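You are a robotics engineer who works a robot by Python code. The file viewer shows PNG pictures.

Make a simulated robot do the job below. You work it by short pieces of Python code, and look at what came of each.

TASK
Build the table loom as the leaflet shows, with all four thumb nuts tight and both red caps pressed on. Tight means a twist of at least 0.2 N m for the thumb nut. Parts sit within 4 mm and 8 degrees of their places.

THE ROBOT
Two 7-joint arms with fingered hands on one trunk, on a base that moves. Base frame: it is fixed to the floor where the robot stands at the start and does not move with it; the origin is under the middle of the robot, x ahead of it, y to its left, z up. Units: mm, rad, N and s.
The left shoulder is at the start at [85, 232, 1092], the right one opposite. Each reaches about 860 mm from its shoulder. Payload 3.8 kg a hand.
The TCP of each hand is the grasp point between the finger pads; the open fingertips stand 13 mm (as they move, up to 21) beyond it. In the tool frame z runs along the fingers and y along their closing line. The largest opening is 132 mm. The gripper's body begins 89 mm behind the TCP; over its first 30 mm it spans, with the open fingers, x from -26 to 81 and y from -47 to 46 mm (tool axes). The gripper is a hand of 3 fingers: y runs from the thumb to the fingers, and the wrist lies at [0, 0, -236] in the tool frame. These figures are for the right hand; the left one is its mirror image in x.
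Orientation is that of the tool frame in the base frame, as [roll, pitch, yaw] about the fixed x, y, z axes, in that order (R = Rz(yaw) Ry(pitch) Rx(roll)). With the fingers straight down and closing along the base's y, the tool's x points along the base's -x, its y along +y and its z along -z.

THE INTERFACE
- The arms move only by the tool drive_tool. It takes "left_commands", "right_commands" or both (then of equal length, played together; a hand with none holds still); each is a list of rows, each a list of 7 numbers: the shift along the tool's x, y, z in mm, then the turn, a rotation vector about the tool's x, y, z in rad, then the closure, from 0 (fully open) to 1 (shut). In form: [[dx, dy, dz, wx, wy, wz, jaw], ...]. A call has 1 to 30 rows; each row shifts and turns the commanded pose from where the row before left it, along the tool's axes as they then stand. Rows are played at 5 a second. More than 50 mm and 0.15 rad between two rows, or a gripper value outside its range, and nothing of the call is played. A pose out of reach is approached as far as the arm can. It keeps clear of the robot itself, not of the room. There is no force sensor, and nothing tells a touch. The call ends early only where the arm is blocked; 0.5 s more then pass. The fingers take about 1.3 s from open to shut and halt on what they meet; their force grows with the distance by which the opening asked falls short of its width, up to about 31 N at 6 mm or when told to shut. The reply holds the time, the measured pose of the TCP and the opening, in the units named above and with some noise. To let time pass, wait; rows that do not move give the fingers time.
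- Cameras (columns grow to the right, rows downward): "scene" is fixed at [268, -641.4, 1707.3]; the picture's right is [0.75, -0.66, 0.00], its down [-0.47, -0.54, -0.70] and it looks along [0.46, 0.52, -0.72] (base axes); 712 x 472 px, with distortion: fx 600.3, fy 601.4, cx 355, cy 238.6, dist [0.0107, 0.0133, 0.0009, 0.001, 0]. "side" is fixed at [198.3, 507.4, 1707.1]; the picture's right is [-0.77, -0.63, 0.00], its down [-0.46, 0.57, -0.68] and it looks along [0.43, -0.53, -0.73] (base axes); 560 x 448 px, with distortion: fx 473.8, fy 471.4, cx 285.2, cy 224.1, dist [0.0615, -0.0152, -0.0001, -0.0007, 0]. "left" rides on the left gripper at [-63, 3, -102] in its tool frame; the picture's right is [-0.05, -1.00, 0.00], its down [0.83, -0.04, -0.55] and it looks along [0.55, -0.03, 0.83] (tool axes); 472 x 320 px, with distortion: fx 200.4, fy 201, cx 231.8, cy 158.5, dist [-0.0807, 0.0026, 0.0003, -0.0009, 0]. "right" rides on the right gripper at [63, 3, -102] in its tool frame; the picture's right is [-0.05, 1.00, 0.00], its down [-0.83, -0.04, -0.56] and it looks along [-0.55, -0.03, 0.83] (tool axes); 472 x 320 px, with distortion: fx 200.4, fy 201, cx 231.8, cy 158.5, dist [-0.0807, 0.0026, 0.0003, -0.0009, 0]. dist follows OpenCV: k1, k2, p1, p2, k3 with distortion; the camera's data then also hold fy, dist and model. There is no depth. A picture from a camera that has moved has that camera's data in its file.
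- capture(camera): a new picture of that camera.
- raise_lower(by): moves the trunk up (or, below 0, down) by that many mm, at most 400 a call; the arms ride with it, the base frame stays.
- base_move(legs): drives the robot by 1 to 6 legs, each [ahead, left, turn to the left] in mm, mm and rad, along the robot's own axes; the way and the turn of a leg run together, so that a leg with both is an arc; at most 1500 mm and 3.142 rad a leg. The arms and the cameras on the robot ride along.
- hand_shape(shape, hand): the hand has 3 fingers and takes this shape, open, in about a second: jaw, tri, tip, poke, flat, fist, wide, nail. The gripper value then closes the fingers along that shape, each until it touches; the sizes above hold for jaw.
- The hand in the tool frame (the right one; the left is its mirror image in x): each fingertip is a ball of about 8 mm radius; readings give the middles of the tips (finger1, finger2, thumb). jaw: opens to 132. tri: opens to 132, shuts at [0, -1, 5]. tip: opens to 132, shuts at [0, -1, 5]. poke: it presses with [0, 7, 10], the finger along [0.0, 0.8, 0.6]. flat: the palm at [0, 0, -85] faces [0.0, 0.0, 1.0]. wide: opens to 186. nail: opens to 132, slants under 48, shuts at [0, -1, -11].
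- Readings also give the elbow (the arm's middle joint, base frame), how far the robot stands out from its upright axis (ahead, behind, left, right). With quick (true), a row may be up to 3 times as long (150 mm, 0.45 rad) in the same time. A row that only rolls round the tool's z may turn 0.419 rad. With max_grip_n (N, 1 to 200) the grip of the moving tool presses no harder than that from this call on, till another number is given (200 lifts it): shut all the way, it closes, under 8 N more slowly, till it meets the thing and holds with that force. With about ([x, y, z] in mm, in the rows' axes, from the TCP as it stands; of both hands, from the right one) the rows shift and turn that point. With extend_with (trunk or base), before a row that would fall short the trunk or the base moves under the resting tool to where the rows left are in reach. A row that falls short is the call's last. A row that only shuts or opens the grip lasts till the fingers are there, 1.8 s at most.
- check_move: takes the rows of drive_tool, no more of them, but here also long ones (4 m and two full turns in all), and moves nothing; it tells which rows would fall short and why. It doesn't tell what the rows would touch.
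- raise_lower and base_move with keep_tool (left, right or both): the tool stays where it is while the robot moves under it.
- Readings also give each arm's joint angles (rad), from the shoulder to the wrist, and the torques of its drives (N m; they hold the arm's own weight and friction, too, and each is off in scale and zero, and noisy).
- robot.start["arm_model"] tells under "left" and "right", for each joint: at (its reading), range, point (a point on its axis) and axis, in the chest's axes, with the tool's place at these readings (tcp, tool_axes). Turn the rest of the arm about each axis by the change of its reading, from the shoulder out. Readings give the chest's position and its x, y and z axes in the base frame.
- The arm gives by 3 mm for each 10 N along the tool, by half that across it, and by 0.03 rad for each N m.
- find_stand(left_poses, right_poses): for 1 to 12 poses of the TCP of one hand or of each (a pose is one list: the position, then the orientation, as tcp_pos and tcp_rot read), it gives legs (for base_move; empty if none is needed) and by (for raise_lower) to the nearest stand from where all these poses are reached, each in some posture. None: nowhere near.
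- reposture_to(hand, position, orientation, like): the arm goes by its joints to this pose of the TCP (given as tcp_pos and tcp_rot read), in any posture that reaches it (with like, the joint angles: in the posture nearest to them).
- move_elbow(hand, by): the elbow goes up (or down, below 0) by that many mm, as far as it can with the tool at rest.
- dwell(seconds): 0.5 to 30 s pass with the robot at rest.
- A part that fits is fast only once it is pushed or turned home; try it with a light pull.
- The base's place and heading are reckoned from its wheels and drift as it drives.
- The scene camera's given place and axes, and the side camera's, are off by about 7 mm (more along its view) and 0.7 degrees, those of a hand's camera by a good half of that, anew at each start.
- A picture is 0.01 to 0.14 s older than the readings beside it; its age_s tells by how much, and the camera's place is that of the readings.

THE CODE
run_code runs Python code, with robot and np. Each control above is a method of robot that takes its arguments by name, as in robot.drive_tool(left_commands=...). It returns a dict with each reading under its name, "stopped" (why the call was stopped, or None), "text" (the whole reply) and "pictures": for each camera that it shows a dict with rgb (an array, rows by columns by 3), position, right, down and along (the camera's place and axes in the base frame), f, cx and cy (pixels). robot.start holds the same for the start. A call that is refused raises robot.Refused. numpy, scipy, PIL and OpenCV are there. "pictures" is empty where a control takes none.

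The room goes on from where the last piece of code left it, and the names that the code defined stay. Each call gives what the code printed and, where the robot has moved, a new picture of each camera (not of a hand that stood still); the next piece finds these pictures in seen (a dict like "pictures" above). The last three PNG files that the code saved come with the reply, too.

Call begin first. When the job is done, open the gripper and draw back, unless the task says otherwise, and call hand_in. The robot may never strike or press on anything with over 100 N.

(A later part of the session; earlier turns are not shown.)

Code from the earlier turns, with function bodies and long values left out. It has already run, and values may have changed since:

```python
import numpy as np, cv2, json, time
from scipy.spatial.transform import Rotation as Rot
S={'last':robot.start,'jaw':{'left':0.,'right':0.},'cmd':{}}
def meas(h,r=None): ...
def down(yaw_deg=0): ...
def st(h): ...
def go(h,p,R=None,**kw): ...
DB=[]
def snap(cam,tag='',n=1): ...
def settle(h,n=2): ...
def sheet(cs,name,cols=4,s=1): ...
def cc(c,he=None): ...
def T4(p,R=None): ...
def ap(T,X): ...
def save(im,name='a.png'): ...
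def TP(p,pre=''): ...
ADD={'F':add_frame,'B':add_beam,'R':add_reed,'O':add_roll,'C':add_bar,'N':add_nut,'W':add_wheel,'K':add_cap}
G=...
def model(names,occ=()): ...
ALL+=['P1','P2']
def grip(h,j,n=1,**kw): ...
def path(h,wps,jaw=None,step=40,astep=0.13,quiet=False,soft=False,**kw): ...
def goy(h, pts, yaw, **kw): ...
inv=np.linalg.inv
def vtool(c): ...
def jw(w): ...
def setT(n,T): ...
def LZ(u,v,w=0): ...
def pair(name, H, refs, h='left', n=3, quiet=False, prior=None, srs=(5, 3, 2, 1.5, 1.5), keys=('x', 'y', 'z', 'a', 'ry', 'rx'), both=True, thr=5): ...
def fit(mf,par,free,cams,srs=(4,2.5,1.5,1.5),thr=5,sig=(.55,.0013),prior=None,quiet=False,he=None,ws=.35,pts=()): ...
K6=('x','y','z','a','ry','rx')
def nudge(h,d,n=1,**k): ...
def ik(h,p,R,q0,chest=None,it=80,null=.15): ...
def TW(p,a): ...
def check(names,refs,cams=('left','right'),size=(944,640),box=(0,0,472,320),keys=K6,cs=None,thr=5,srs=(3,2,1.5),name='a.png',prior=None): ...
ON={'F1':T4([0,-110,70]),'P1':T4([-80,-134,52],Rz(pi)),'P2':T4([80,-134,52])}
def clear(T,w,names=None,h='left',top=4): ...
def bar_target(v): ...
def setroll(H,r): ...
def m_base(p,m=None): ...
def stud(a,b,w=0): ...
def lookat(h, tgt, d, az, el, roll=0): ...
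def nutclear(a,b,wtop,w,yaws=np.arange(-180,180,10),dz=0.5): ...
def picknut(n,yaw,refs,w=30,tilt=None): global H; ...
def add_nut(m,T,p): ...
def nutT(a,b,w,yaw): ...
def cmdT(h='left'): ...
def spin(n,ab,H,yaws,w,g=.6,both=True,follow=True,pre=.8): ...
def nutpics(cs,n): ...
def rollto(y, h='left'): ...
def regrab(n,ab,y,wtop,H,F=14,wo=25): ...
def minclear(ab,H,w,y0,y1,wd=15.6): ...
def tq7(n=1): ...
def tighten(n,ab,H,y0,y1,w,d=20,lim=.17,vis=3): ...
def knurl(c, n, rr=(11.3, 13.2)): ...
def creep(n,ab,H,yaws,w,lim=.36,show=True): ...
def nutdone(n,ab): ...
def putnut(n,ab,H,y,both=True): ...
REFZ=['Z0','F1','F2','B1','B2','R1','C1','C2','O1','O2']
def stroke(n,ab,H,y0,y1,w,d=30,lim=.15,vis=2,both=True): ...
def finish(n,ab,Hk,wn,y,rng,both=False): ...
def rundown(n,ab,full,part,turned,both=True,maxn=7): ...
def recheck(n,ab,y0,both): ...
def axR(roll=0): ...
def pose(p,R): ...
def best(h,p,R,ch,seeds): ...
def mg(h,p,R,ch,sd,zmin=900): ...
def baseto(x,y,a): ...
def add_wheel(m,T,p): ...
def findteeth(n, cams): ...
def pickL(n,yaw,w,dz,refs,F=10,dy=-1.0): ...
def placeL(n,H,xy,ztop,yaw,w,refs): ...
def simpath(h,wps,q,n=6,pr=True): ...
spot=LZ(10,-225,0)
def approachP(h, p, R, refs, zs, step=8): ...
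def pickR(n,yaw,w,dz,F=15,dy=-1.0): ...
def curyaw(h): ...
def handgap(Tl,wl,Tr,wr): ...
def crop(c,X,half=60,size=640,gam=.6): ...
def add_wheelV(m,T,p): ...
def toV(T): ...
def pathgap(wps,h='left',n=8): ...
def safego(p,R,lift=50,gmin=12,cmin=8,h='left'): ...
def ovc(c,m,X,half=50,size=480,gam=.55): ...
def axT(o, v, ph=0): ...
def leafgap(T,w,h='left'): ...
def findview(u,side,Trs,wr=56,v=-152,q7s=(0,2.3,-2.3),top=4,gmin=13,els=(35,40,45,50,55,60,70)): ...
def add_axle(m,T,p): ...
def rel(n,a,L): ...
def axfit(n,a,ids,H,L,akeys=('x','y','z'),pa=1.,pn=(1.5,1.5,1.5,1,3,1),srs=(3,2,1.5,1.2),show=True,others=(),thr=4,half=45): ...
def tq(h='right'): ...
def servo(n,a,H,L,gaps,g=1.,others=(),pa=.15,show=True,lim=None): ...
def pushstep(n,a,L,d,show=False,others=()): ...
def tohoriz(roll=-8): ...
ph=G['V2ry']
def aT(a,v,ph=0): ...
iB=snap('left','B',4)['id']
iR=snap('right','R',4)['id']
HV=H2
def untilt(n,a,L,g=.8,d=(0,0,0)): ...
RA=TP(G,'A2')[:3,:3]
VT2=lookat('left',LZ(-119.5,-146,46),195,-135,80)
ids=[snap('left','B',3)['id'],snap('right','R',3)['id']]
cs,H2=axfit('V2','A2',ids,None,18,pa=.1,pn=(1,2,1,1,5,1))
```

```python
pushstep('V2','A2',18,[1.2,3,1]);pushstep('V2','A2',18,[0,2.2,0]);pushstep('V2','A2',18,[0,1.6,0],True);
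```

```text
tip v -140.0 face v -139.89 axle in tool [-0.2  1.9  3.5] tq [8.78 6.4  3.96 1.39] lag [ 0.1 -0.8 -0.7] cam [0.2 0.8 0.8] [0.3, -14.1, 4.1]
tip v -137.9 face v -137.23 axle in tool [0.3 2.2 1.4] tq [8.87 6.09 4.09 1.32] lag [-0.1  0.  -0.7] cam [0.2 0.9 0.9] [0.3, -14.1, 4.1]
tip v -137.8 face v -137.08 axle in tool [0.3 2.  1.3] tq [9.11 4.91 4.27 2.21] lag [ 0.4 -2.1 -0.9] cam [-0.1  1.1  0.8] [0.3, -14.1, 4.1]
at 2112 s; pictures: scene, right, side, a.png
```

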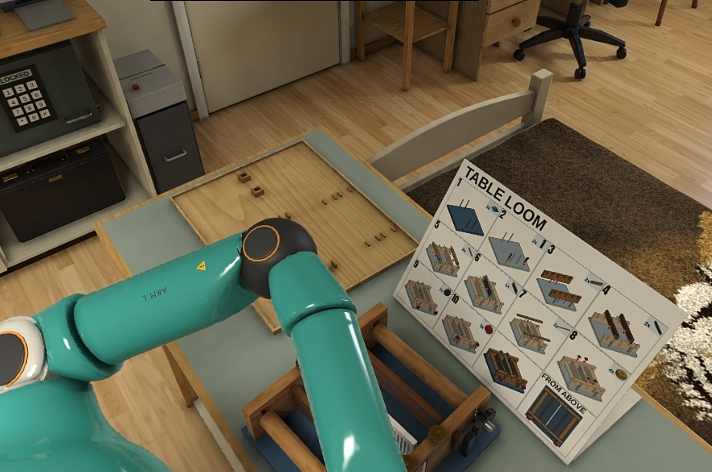

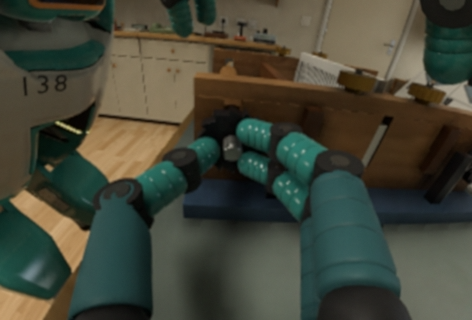

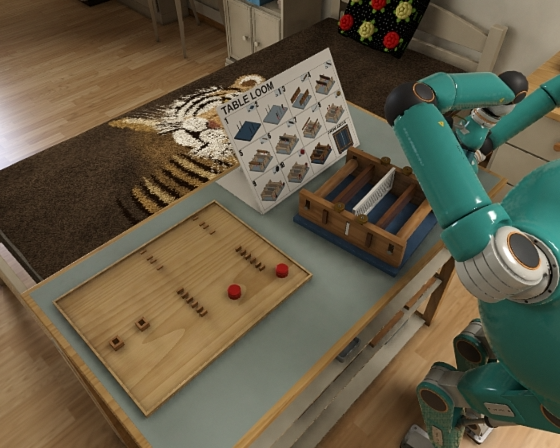

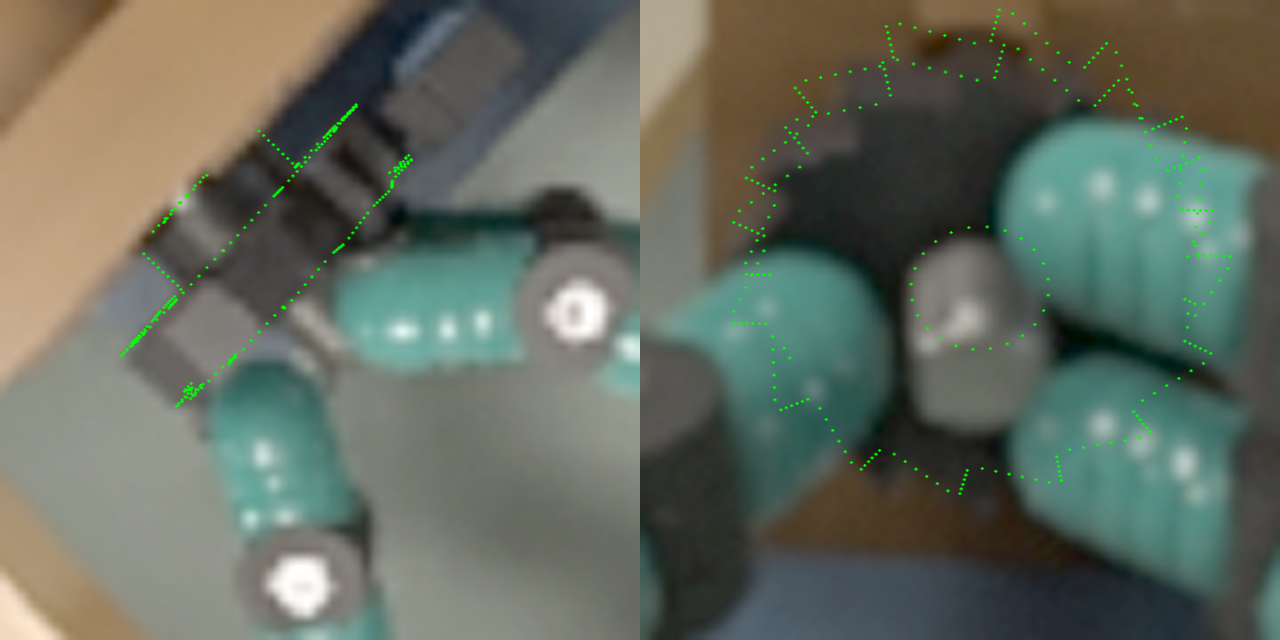

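```python
nudge('right',RA@np.array([0,-40,0]),5);settle('right',1)
ids=[snap('left','B',3)['id'],snap('right','R',3)['id']]
cs,H2=axfit('V2','A2',ids,None,18,pa=.7,pn=(.7,2,.7,1,8,1))
Zi=inv(TP(G,'Z0'));ON['V2']=Zi@TP(G,'V2');ON['A2']=Zi@TP(G,'A2');ALL.append('V2')
def parkR(w=42):
    grip('right',jw(w),1)
    p0,R0=S['cmd']['right'];u=ap(inv(TP(G,'Z0')),p0)[0];path('right',[(p0+[0,-10,10],R0),(LZ(.75*u,-235,120),axR(-8)),(LZ(10,-260,160),axR(-8))],quiet=True)
    path('right',[([550,-700,1010],down(20)),([530,-750,1010],down(20))],astep=.12);print(S['last']['right_elbow'])
p0,R0=S['cmd']['left'];path('left',[(p0+[0,20,50],R0),([580,-300,1000],down(30))],quiet=True);st('left')
parkR()
for yaw in range(-45,91,15):
    Tt=TW(TP(G,'K2')[:3,3],yaw)@T4([0,-1,0],down(0));print(yaw,clear(Tt,42,names=['T0'],top=2),ik('left',Tt[:3,3],Tt[:3,:3],S['last']['left_joint angles'])[1:3])
```

```text
mouth vs axle end [ 0.2  29.92 -0.07] tilt [-0.3   0.43] | axle [-117.93 -149.61   46.29] | face v -137.69 | in hand [-1.41  2.58 51.02]
left pos [ 581.8 -299.4  997.7] err [ 1.8  0.6 -2.3] [-0.45 -0.32 -0.17] w 132.3 q [ 2.27  0.97 -1.29  1.85 -1.2   1.65  0.46] t 2115.3
right pos [ 530.7 -751.5 1008.9] err [ 0.7 -1.5 -1.1] [0.03 0.01 0.2 ] w 42.7 q [ 2.04  1.8  -1.25  1.87 -1.22  1.76  1.7 ] t 2122.3
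[259.8, -860.0, 1180.1]
-45 [(7.8, 'floor', ''), (12.9, 'T0', 'thumb')] (True, np.float64(0.5787141417257204))
-30 [(7.8, 'floor', ''), (9.5, 'T0', 'thumb')] (True, np.float64(0.5793644988393458))
-15 [(7.8, 'T0', 'thumb'), (7.8, 'floor', '')] (True, np.float64(0.5802137138906016))
0 [(7.6, 'T0', 'thumb'), (7.8, 'floor', '')] (True, np.float64(0.581197829137748))
15 [(7.8, 'floor', ''), (8.9, 'T0', 'thumb')] (True, np.float64(0.5822288037168963))
30 [(7.8, 'floor', ''), (11.9, 'T0', 'thumb')] (True, np.float64(0.5832423295506384))
45 [(7.8, 'floor', ''), (16.7, 'T0', 'thumb')] (True, np.float64(0.5841447338418968))
60 [(7.8, 'floor', ''), (16.2, 'T0', 'finger')] (True, np.float64(0.584889144845024))
75 [(7.8, 'floor', ''), (16.4, 'T0', 'finger')] (True, np.float64(0.5854197867368969))
90 [(7.8, 'floor', ''), (16.7, 'T0', 'finger')] (True, np.float64(0.5856952982942938))
at 2122 s; pictures: scene, right, left, side, a.png
```

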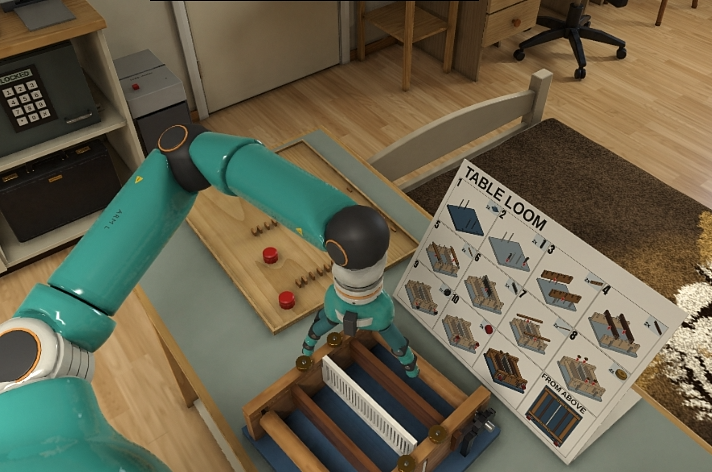

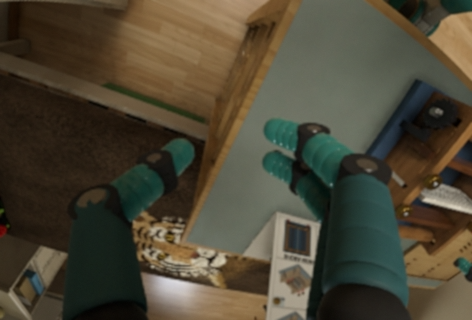

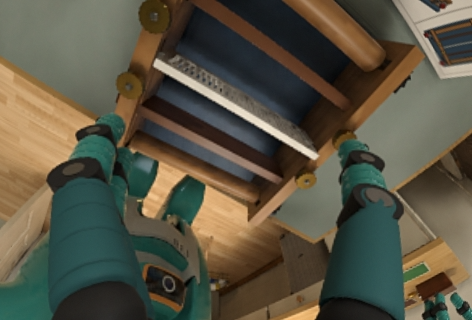

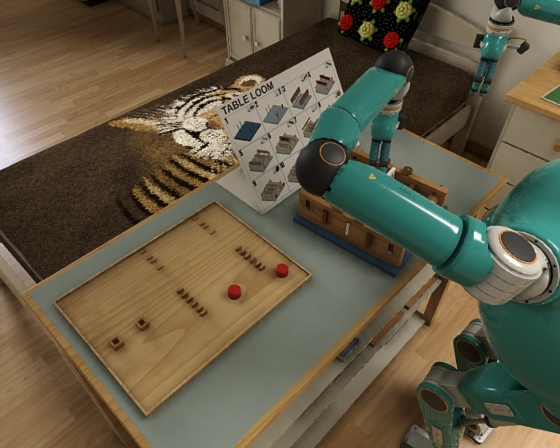

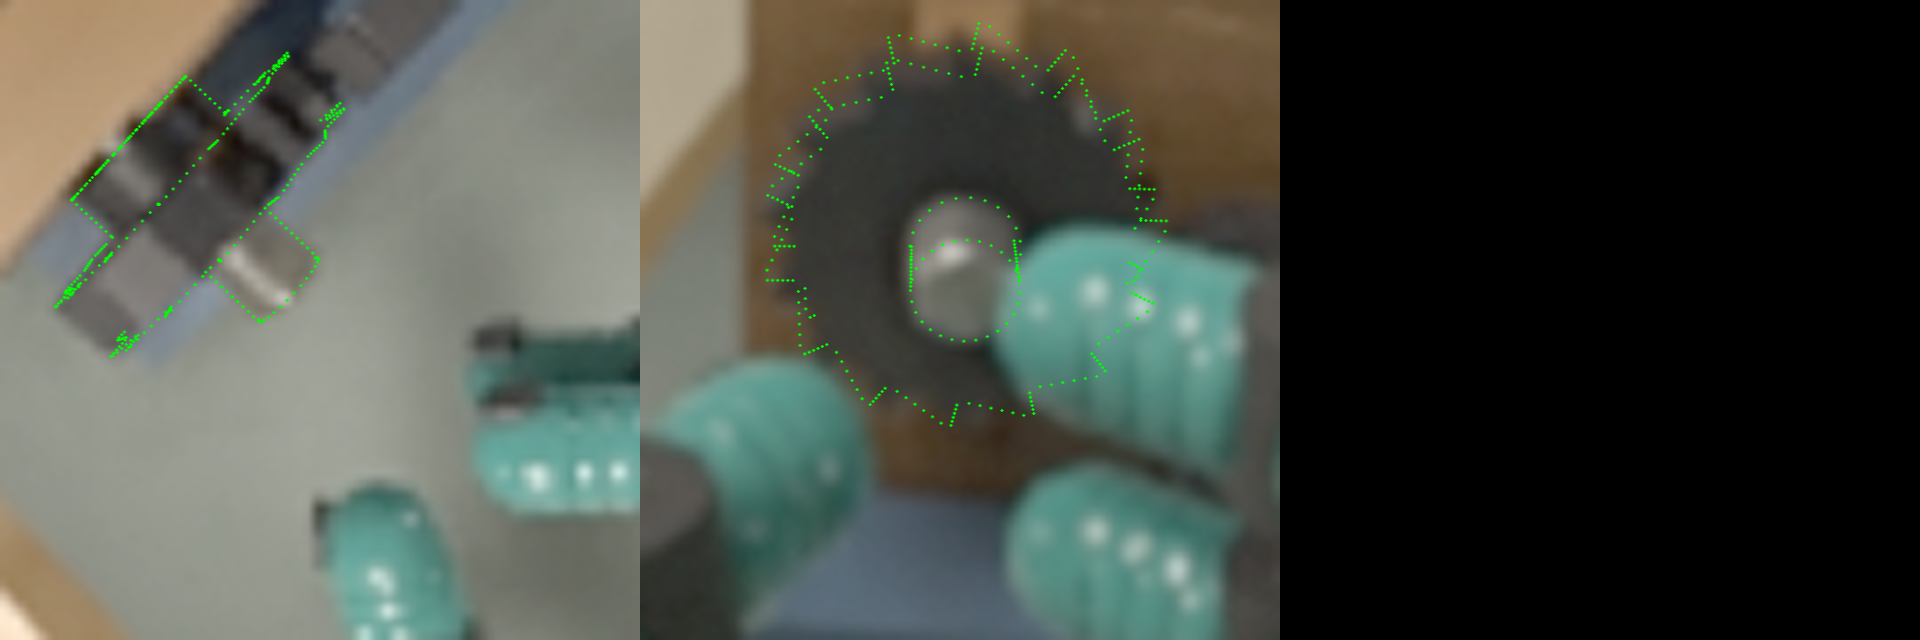

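```python
goy('left',[[620,-150,990],[*TP(G,'K2')[:2,3],890]],-5,jaw=jw(42),quiet=True);settle('left',1)
G['K2z']=827.5
cs=check(['K2'],['T0','K1'],cs=[{**cc(snap('left','',3)),'sig':(2,.003)}],keys=('x','y'),srs=(4,2.5,1.5))
HK,img=pickL('K2',-5,42,-1.5,['T0','K1'],F=10)
save(img,'a.png')
```

```text
K2 on base [ 66.28 288.86   8.5 ] [-2.07  0.    0.  ]
[(5.1, 'T0', 'thumb'), (5.7, 'floor', ''), (7.0, 'K2', 'thumb'), (7.4, 'K2', 'finger')]
25 off [-0.38 -0.61 -0.4 ] [0.13 0.02 0.12]
12 off [ 0.8   0.43 -0.64] [0.08 0.03 0.12]
4 off [-0.66  0.25 -0.31] [ 0.13 -0.08  0.09]
before [ 0.17  1.11 -2.31]
23.3 [[-12.6, 19.4, 4.8], [12.4, 18.8, 4.4], [-0.4, -20.3, 4.2]]
held [ 0.07  1.22 -2.32] 0.2027238284325535 -0.16483783232867721
at 2135 s; pictures: scene, left, side, a.png
```

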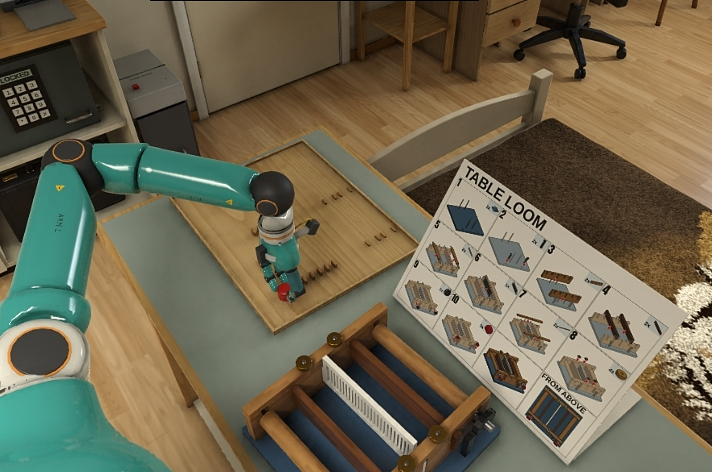

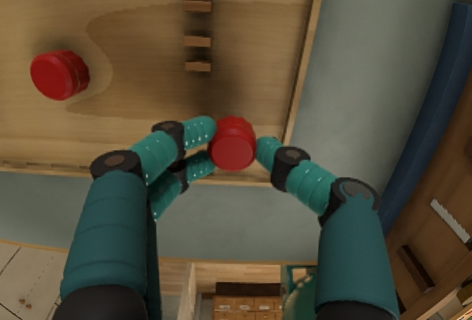

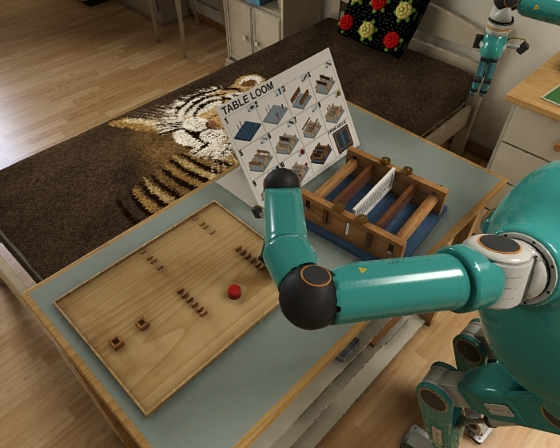

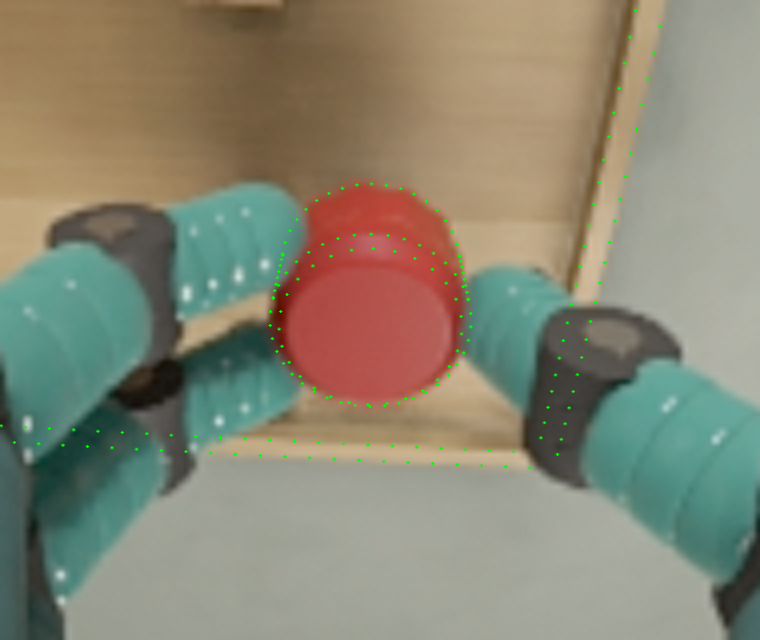

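```python
p0=S['cmd']['left'][0]
goy('left',[p0+[0,0,40],[630,-90,975],[610,-300,975],[spot[0],spot[1],975],[spot[0],spot[1],880]],-5,quiet=True);settle('left',1)
cs,T,H2=pair('K2',HK,REFZ,both=False,prior=(1.5,1.5,.6,.01,1,1),quiet=True);print(H2[:3,3])
img=placeL('K2',H2,spot[:2],823.2,-5,42,REFZ)
save(img,'a.png')
```

```text
[-0.28  1.23 -2.48]
tq 18.09 17.03 [-0.62 -2.45  1.58]
K2 on base [  10.8  -227.19    4.2 ] [-2.19  0.    0.  ]
K2 [ 593.04 -544.43  823.2 ]
at 2146 s; pictures: scene, left, side, a.png
```

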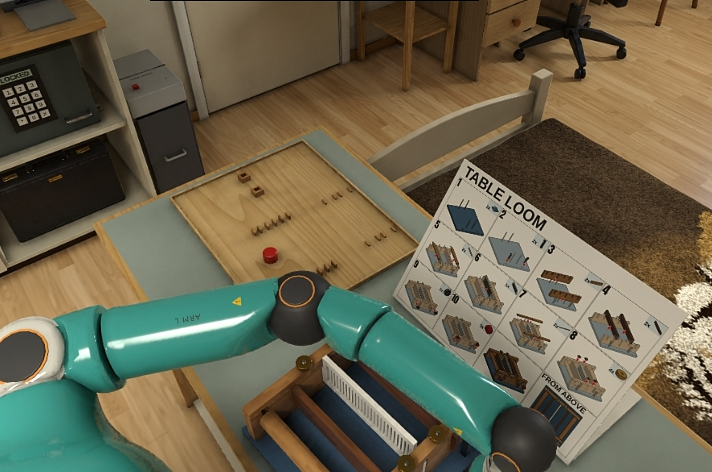

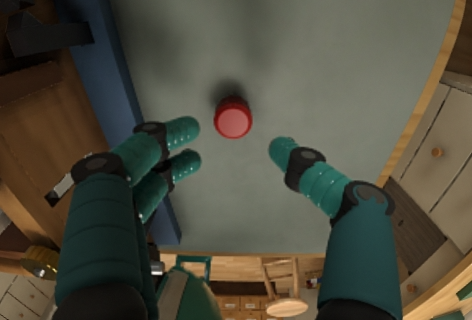

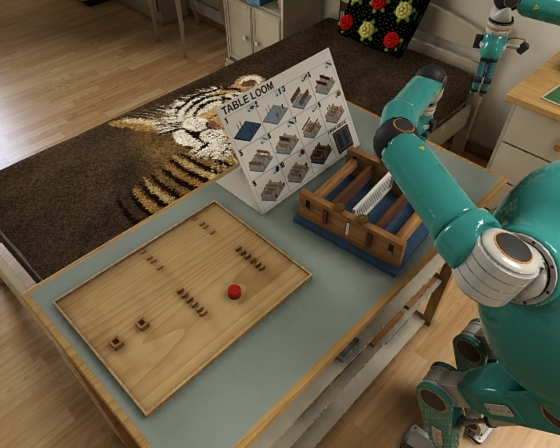

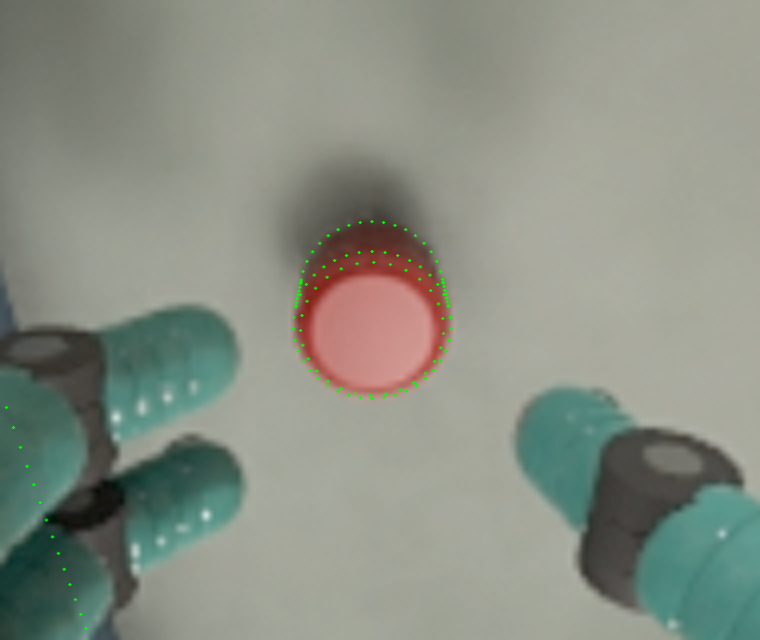

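```python
goy('left',[[spot[0],spot[1],975],[600,-330,990]],60,jaw=0,quiet=True)
pw=TP(G,'K2')[:3,3]
goy('right',[[560,-620,990],pw+[0,0,70]],20,quiet=True);settle('right',1);st('right')
HR,img=pickR('K2',20,42,-2.,F=18)
tohoriz()
pW=LZ(10,-235,150);idsW=[]
for az,el,d in((-90,20,155),(-90,50,150),(180,70,200)):
    p,R=lookat('left',pW+[0,15,0],d,az,el)
    if safego(p,R): idsW.append(snap('left','K',3)['id'])
sheet([crop(cc(DB[i]),pW+[0,10,0],40) for i in idsW],'a.png',3)
```

```text
right pos [ 594.  -544.3  893.1] err [ 0.96  0.13 -0.1 ] [-0.03  0.17  0.26] w 42.7 q [ 2.05  1.25 -1.42  1.95 -1.38  1.48  2.26] t 2150.4
25 off [ 1.73  1.27 -1.36] [-0.21  0.22  0.34] meas [ 1.62  1.87 -0.7 ]
12 off [ 0.62 -0.18 -0.54] [-0.15  0.18  0.3 ] meas [ 0.12 -0.73 -0.7 ]
4 off [ 0.28 -0.91  0.12] [-0.16  0.16  0.31] meas [ 0.72 -1.03  0.6 ]
before [-0.52  0.83 -1.52] [ 592.3 -546.6  820.9]
22.4 [[11.9, 17.8, 5.2], [-12.1, 20.1, 5.2], [0.9, -18.9, 4.5]]
held [-0.65  2.03 -1.11] -0.12845737832551757 0.4693306556608158
right pos [ 590.8 -552.2  971.1] err [-1.57  0.05  2.1 ] [-0.01 -0.07  0.12] w 22.1 q [ 1.49  1.52 -1.36  1.62  0.2   1.26  2.58] t 2166.0
[326.6, -857.7, 1086.4]
at 2173 s; pictures: scene, right, left, side, a.png
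```

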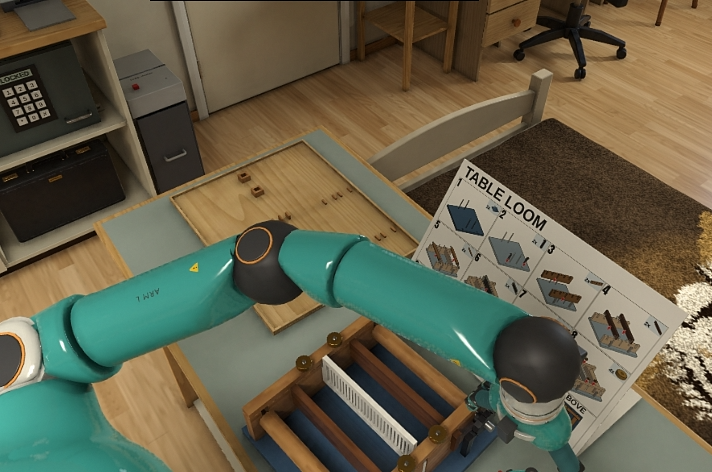

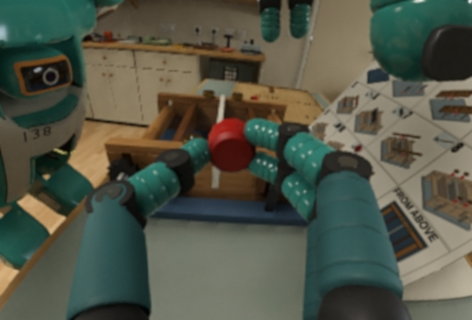

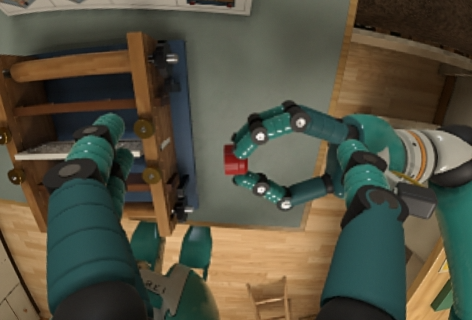

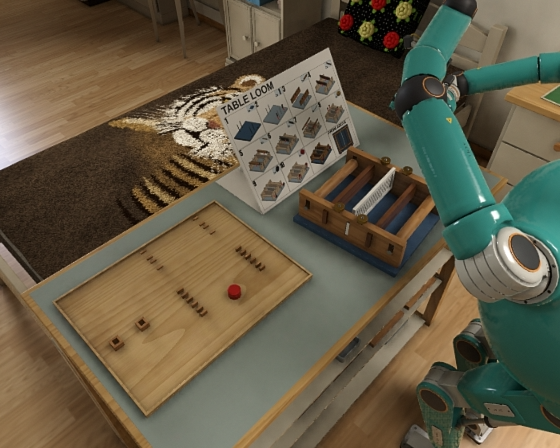

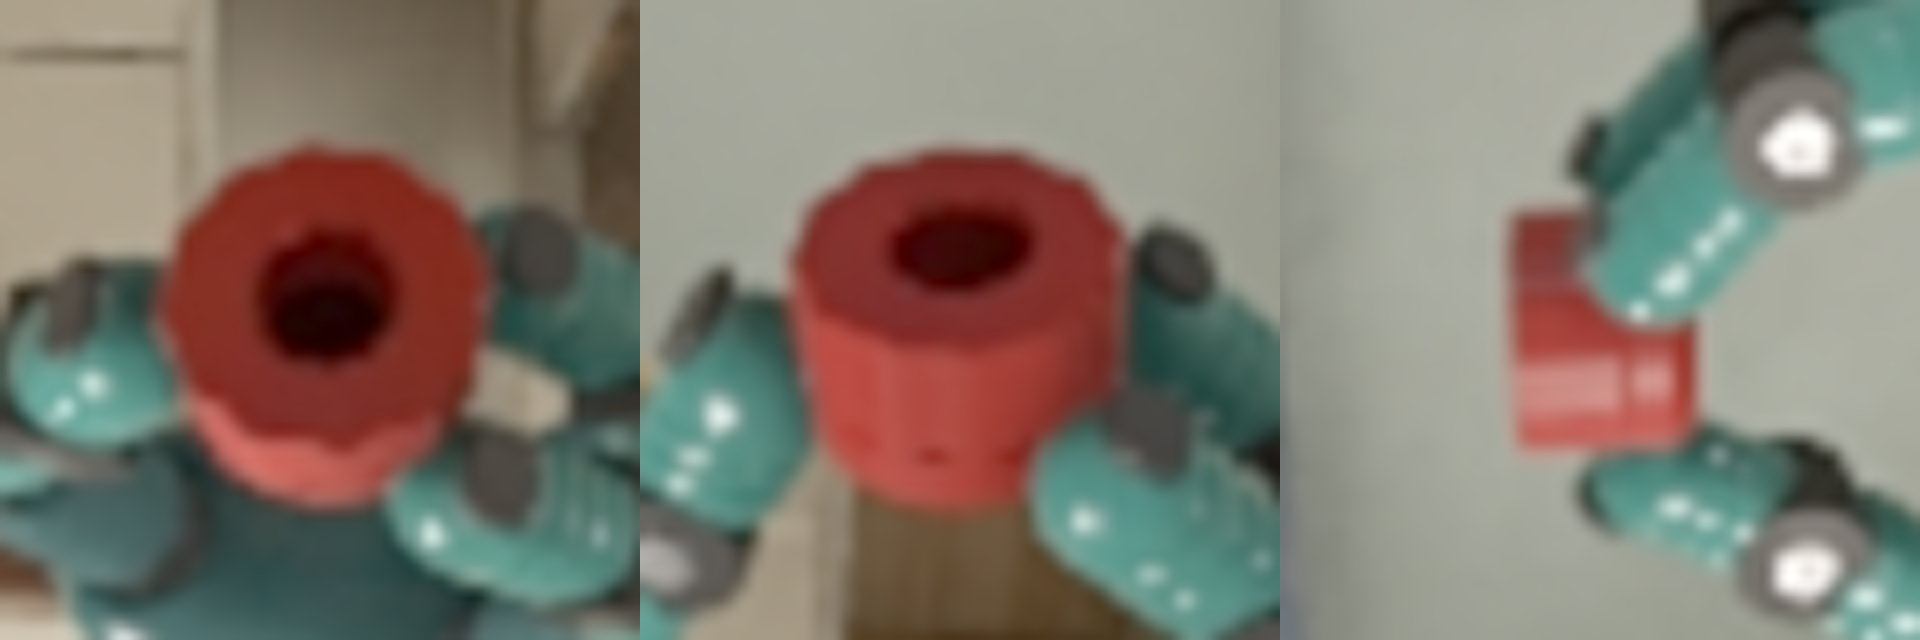

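```python
def add_capL(m,T,p):
    m.cyl(T,(0,p['lc'],0),(0,p['lh'],0),p['lR'],n=6,ends=(0,1),nc=24);m.circ(T,(0,p['lc'],0),(0,1,0),p['lR'],16,w=.3)
    m.circ(T,(0,0,0),(0,1,0),p['lt'],16,w=.6);m.circ(T,(0,p['lh'],0),(0,1,0),p['lr'],16,w=1.5);m.scyl(T,(0,0,0),(0,p['lc'],0),p['lt'])
ADD['L']=add_capL;G.update(lc=2.,lh=20.,lR=14.9,lt=12.5,lr=6.4)
def toL(T):
    y=-T[:3,2];x=np.cross(y,[0,0,1.]);x/=np.linalg.norm(x);return T4(T[:3,3],np.c_[x,y,np.cross(x,y)])
setT('L1',toL(T4(*meas('right'))@HR))
cr=snap('right','K',3)
cs=[{**cc(DB[i]),'sig':(1,.002)} for i in idsW]+[{**cc(cr),'sig':(.5,.002)}]
dims=['lc','lh','lR','lt','lr'];ks=('x','y','z','a','rx')
p,cs=fit(model(['L1']),G,['L1'+k for k in ks]+dims,cs,srs=(4,2.5,1.5,1.2),thr=4,prior={**{'L1'+k:2 for k in K6},**{d:1. for d in dims}});print(p.pop('_dx').reshape(-1,6).round(2))
G.update(p);HL=inv(vtool(cs[-1]))@TP(G,'L1');print(HL.round(3))
sheet([ovc(c,model(['L1'])(p),pW+[0,10,0],half=36,size=600) for c in cs],'a.png',2)
```

```text
L1x=593.34(0.46) L1y=-553.00(0.75) L1z=969.61(0.55) L1a=0.92(0.62) L1rx=-1.01(0.73) lc=2.25(0.59) lh=20.72(0.51) lR=15.16(0.12) lt=13.09(0.38) lr=6.63(0.10) | med 0.26 [46, 54, 21, 24]
[[ 0.32  0.02 -0.37  0.02 -0.01  0.02]
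 [ 0.66  0.16 -0.48  0.03 -0.03  0.03]
 [ 0.87 -0.7  -0.34 -0.05 -0.07  0.02]
 [-0.42  0.13  0.32  0.07  0.04  0.08]]
[[-0.14 -0.02  0.99 -0.66]
 [ 0.99  0.    0.14  1.63]
 [-0.    1.    0.02 -1.14]
 [ 0.    0.    0.    1.  ]]
at 2173 s; pictures: a.png
```

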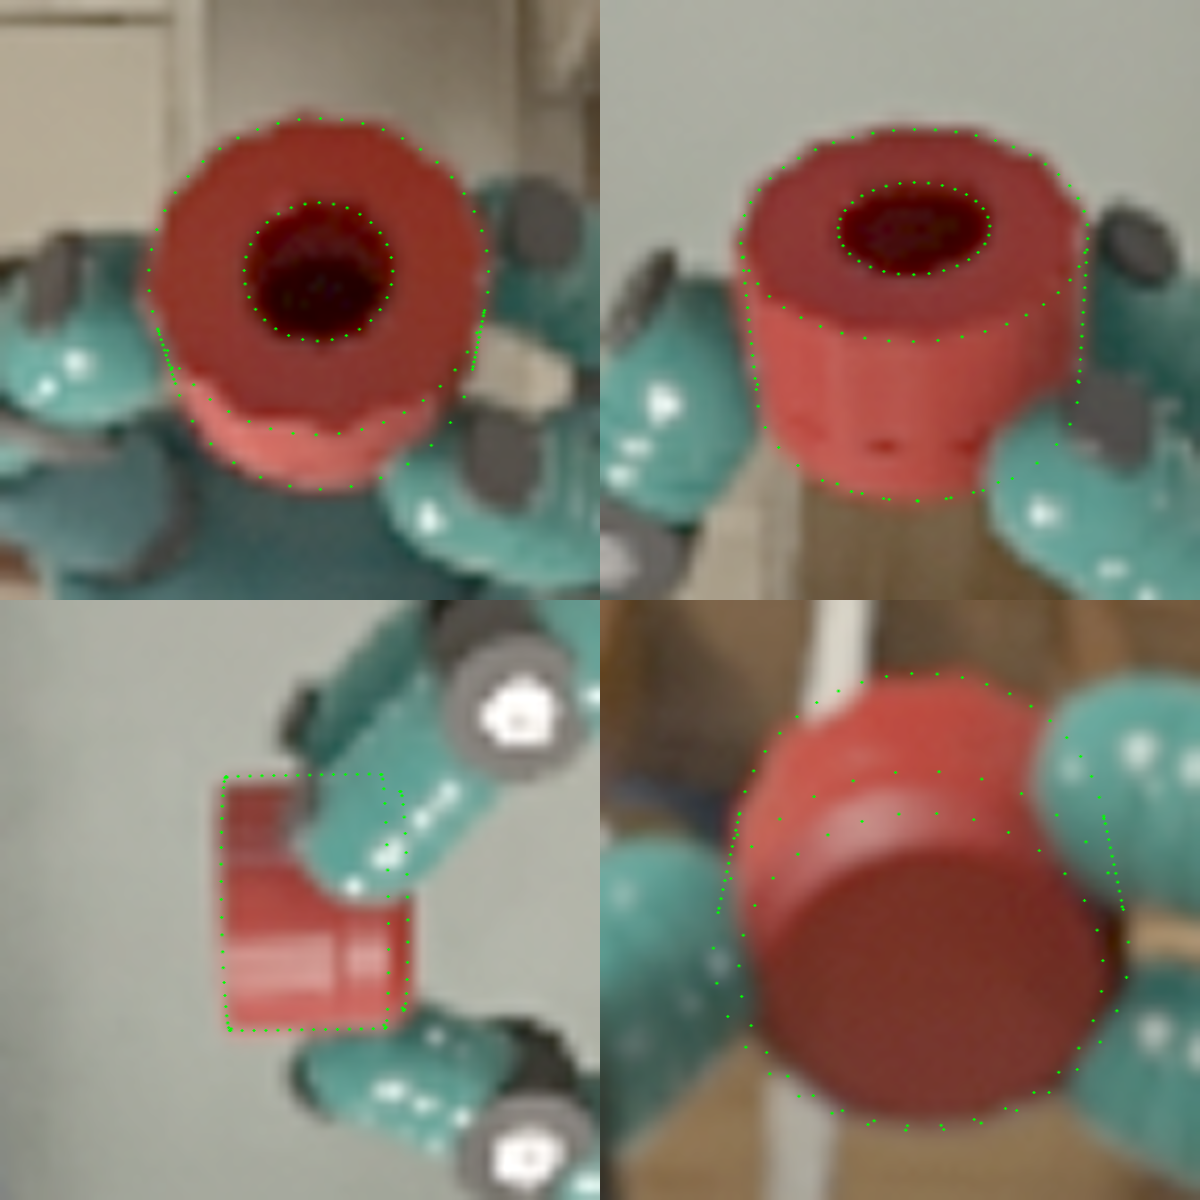

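```python
setT('L1',TP(G,'L1')@T4([0,-.7,0]));G.update(lc=3.,lh=21.3,lt=12.)
p,cs=fit(model(['L1']),G,['L1'+k for k in ks]+dims,[{**c,'sig':(.6,.002)} for c in cs],srs=(1.5,1.2,1.2),thr=4,prior={**{'L1'+k:1 for k in K6},**{d:.5 for d in dims}});p.pop('_dx')
G.update(p);HL=inv(vtool(cs[-1]))@TP(G,'L1');print(HL.round(3));LH=G['lh']
sheet([ovc(c,model(['L1'])(p),pW+[0,10,0],half=36,size=480) for c in cs],'a.png',4)
p0,R0=S['cmd']['left'];go('left',p0+[0,60,30],R0,quiet=True)
Tt=aT('A1',-183,0)@inv(HL);print(Tt[:3,3],np.degrees(Rot.from_matrix(axR().T@Tt[:3,:3]).as_rotvec()))
print(clear(aT('A1',-159.5,0)@inv(HL),31,h='right'))
w=[(Tt[:3,3]+[0,-20,70],Tt[:3,:3]),(Tt[:3,3]+[0,-5,25],Tt[:3,:3])];print(pathgap(w,'right'))
path('right',w,step=25);print(S['last']['right_elbow'])
go('right',Tt[:3,3],Tt[:3,:3],step=8)
Trs=[aT('A1',v,0)@inv(HL) for v in(-183,-159)]
VA=findview(118,1,Trs,wr=42,top=2);VB=findview(118,-1,Trs,wr=42,top=2)
```

```text
L1x=593.34(0.37) L1y=-553.89(0.47) L1z=969.53(0.44) L1a=0.90(0.53) L1rx=-0.97(0.60) lc=3.08(0.37) lh=21.57(0.27) lR=15.20(0.11) lt=12.18(0.27) lr=6.62(0.09) | med 0.26 [47, 54, 23, 27]
[[-0.14 -0.02  0.99 -0.96]
 [ 0.99  0.    0.14  1.64]
 [-0.    1.    0.02 -2.19]
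 [ 0.    0.    0.    1.  ]]
[ 697.12 -496.31  865.67] [-0.08  1.02 -8.13]
[(-0.9, 'floor', ''), (5.7, 'P2', 'thumb'), (6.6, 'V1', 'finger'), (8.1, 'V1', 'thumb')]
((69.1, 'thumb', 'finger'), (30.9, 'O1', 'finger'))
right pos [ 696.1 -503.1  892.8] err [-1.02 -1.79  2.13] [ 0.21 -0.24  0.03] w 22.2 q [ 1.51  1.04 -1.36  1.04  0.13  1.38  2.57] t 2176.0
[429.6, -777.2, 1005.3]
right pos [ 693.8 -496.2  866.8] err [-3.32  0.11  1.13] [ 0.21 -0.24  0.03] w 22.2 q [ 1.48  0.99 -1.37  0.99  0.12  1.38  2.54] t 2177.2
274 (-150, 50, 0, 190, 54) [ 742. -444.  915.] [ 2.24  0.12 -1.51  0.25 -1.21  1.67 -0.38] 0.21
276 (-165, 50, 40, 190, 51) [ 745. -416.  915.] [ 2.25  0.26 -1.64  0.48 -1.08  1.63 -0.58] 0.38
226 (-15, 45, 0, 175, 46) [ 659. -455.  900.] [ 2.37  0.49 -1.69  1.41 -1.34  1.25  2.74] 0.27
233 (-15, 45, 20, 175, 46) [ 658. -435.  900.] [ 2.37  0.55 -1.69  1.48 -1.35  1.24  2.75] 0.25
at 2177 s; pictures: scene, right, left, side, a.png
```

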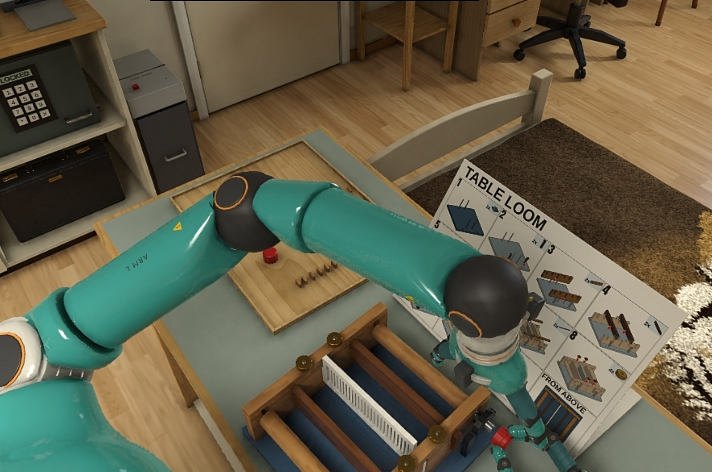

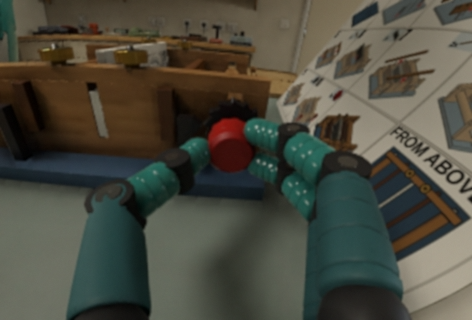

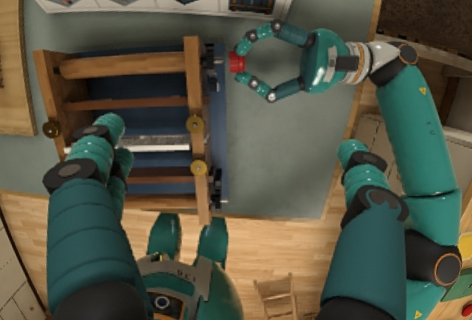

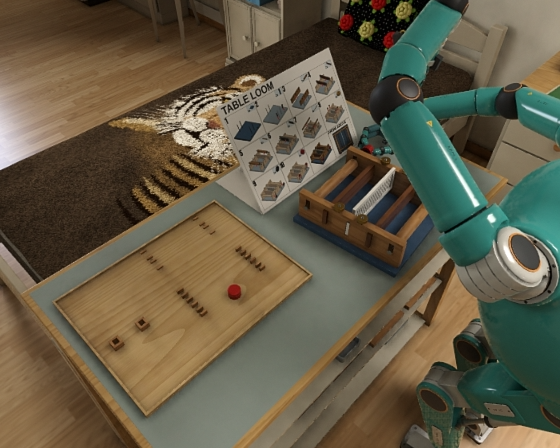

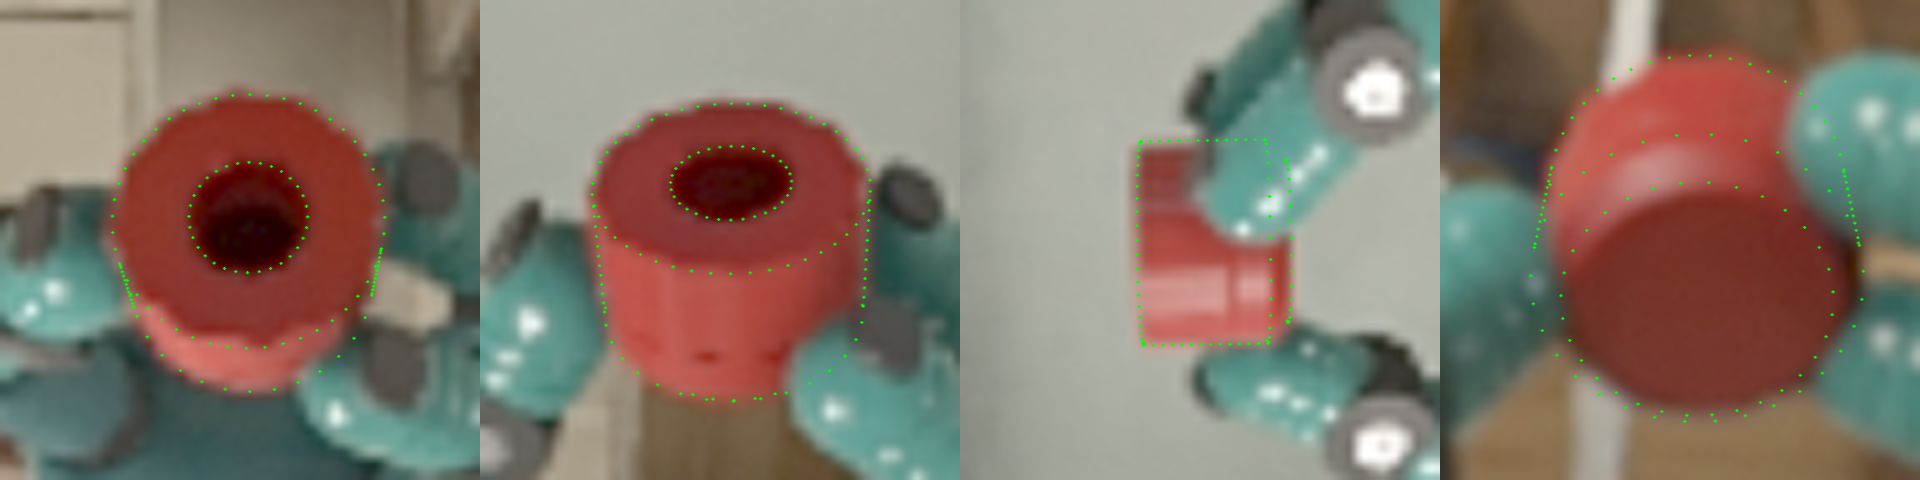

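```python
safego(*VA[1]);iA=snap('left','A',4)['id']
safego(*VB[0]);iB=snap('left','B',4)['id'];iR=snap('right','R',4)['id'];st('left');st('right')
cs,H2=axfit('L1','A1',[iA,iB,iR],HL,LH,pn=(1.5,1.5,1.5,1,.01,1),others=['V1'],pa=.6)
```

```text
NOTE ['left hand out of reach, approached as far as the arm can: row 2 (row 2: the arm is stretched; short by 9.0 mm and 0.0 rad)']
STOPPED None
left pos [ 745.5 -416.   956.8] err [0. 0. 0.] [0. 0. 0.] w 130.8 q [ 2.3   0.12 -1.39  0.13 -1.33  1.8  -0.73] t 2180.0
Traceback (most recent call last):
  File "code246", line 2, in <module>
    safego(*VB[0]);iB=snap('left','B',4)['id'];iR=snap('right','R',4)['id'];st('left');st('right')
    ~~~~~~^^^^^^^^
  File "code212", line 17, in safego
    path(h,w,quiet=True);settle(h,1);return True
    ~~~~^^^^^^^^^^^^^^^^
  File "code28", line 8, in path
    if S['bad'] and not soft: raise Short(h)
                              ^^^^^^^^^^^^^^
Short: left
at 2180 s; pictures: scene, left, side
```

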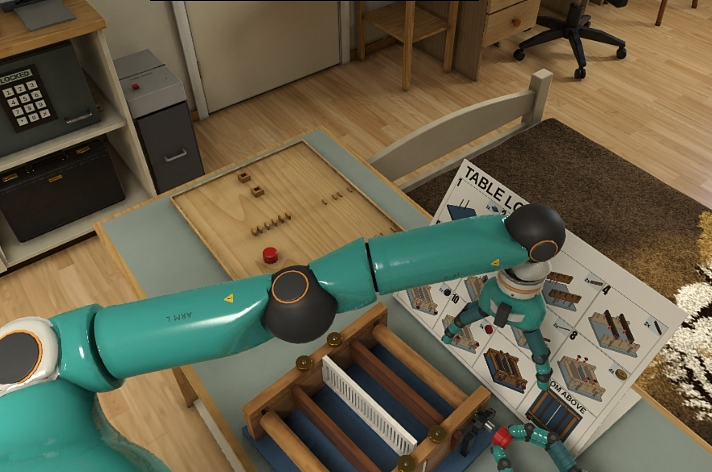

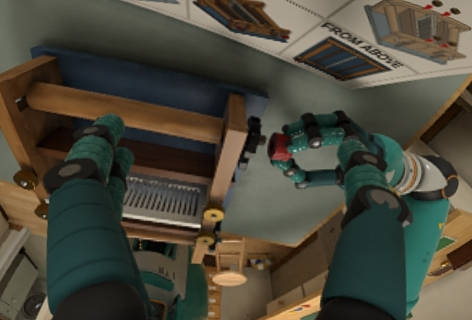

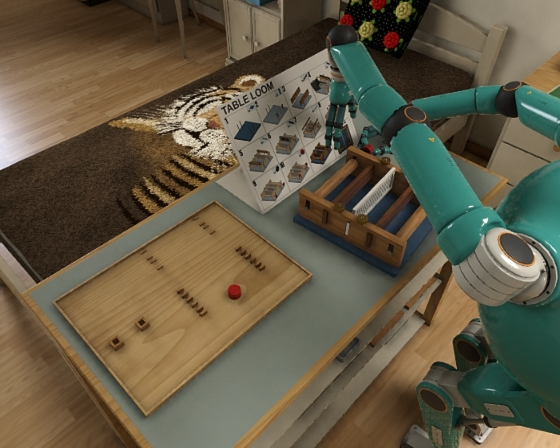

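```python
p0,R0=S['cmd']['left'];go('left',[695,-420,960],R0,quiet=True)
safego(*VB[0],lift=15);iB=snap('left','B',4)['id'];iR=snap('right','R',4)['id'];st('left');st('right')
cs,H2=axfit('L1','A1',[iA,iB,iR],HL,LH,pn=(1.5,1.5,1.5,1,.01,1),others=['V1'],pa=.6)
```

```text
left pos [ 657.5 -455.6  898.8] err [-1.27 -0.38 -1.23] [ 0.17  0.13 -0.17] w 130.8 q [ 2.39  0.49 -1.7   1.4  -1.32  1.24  2.72] t 2186.9
right pos [ 694.  -496.6  867. ] err [-3.12 -0.29  1.33] [ 0.15 -0.2  -0.08] w 22.2 q [ 1.51  1.   -1.42  1.    0.16  1.38  2.52] t 2186.9
mouth vs axle end [ -1.76 -10.09   2.96] tilt [-0.52  0.02] | axle [ 117.22 -149.47   45.88] | face v -181.13 | in hand [-0.81  2.23 -2.08]
at 2187 s; pictures: scene, left, side, a.png
```

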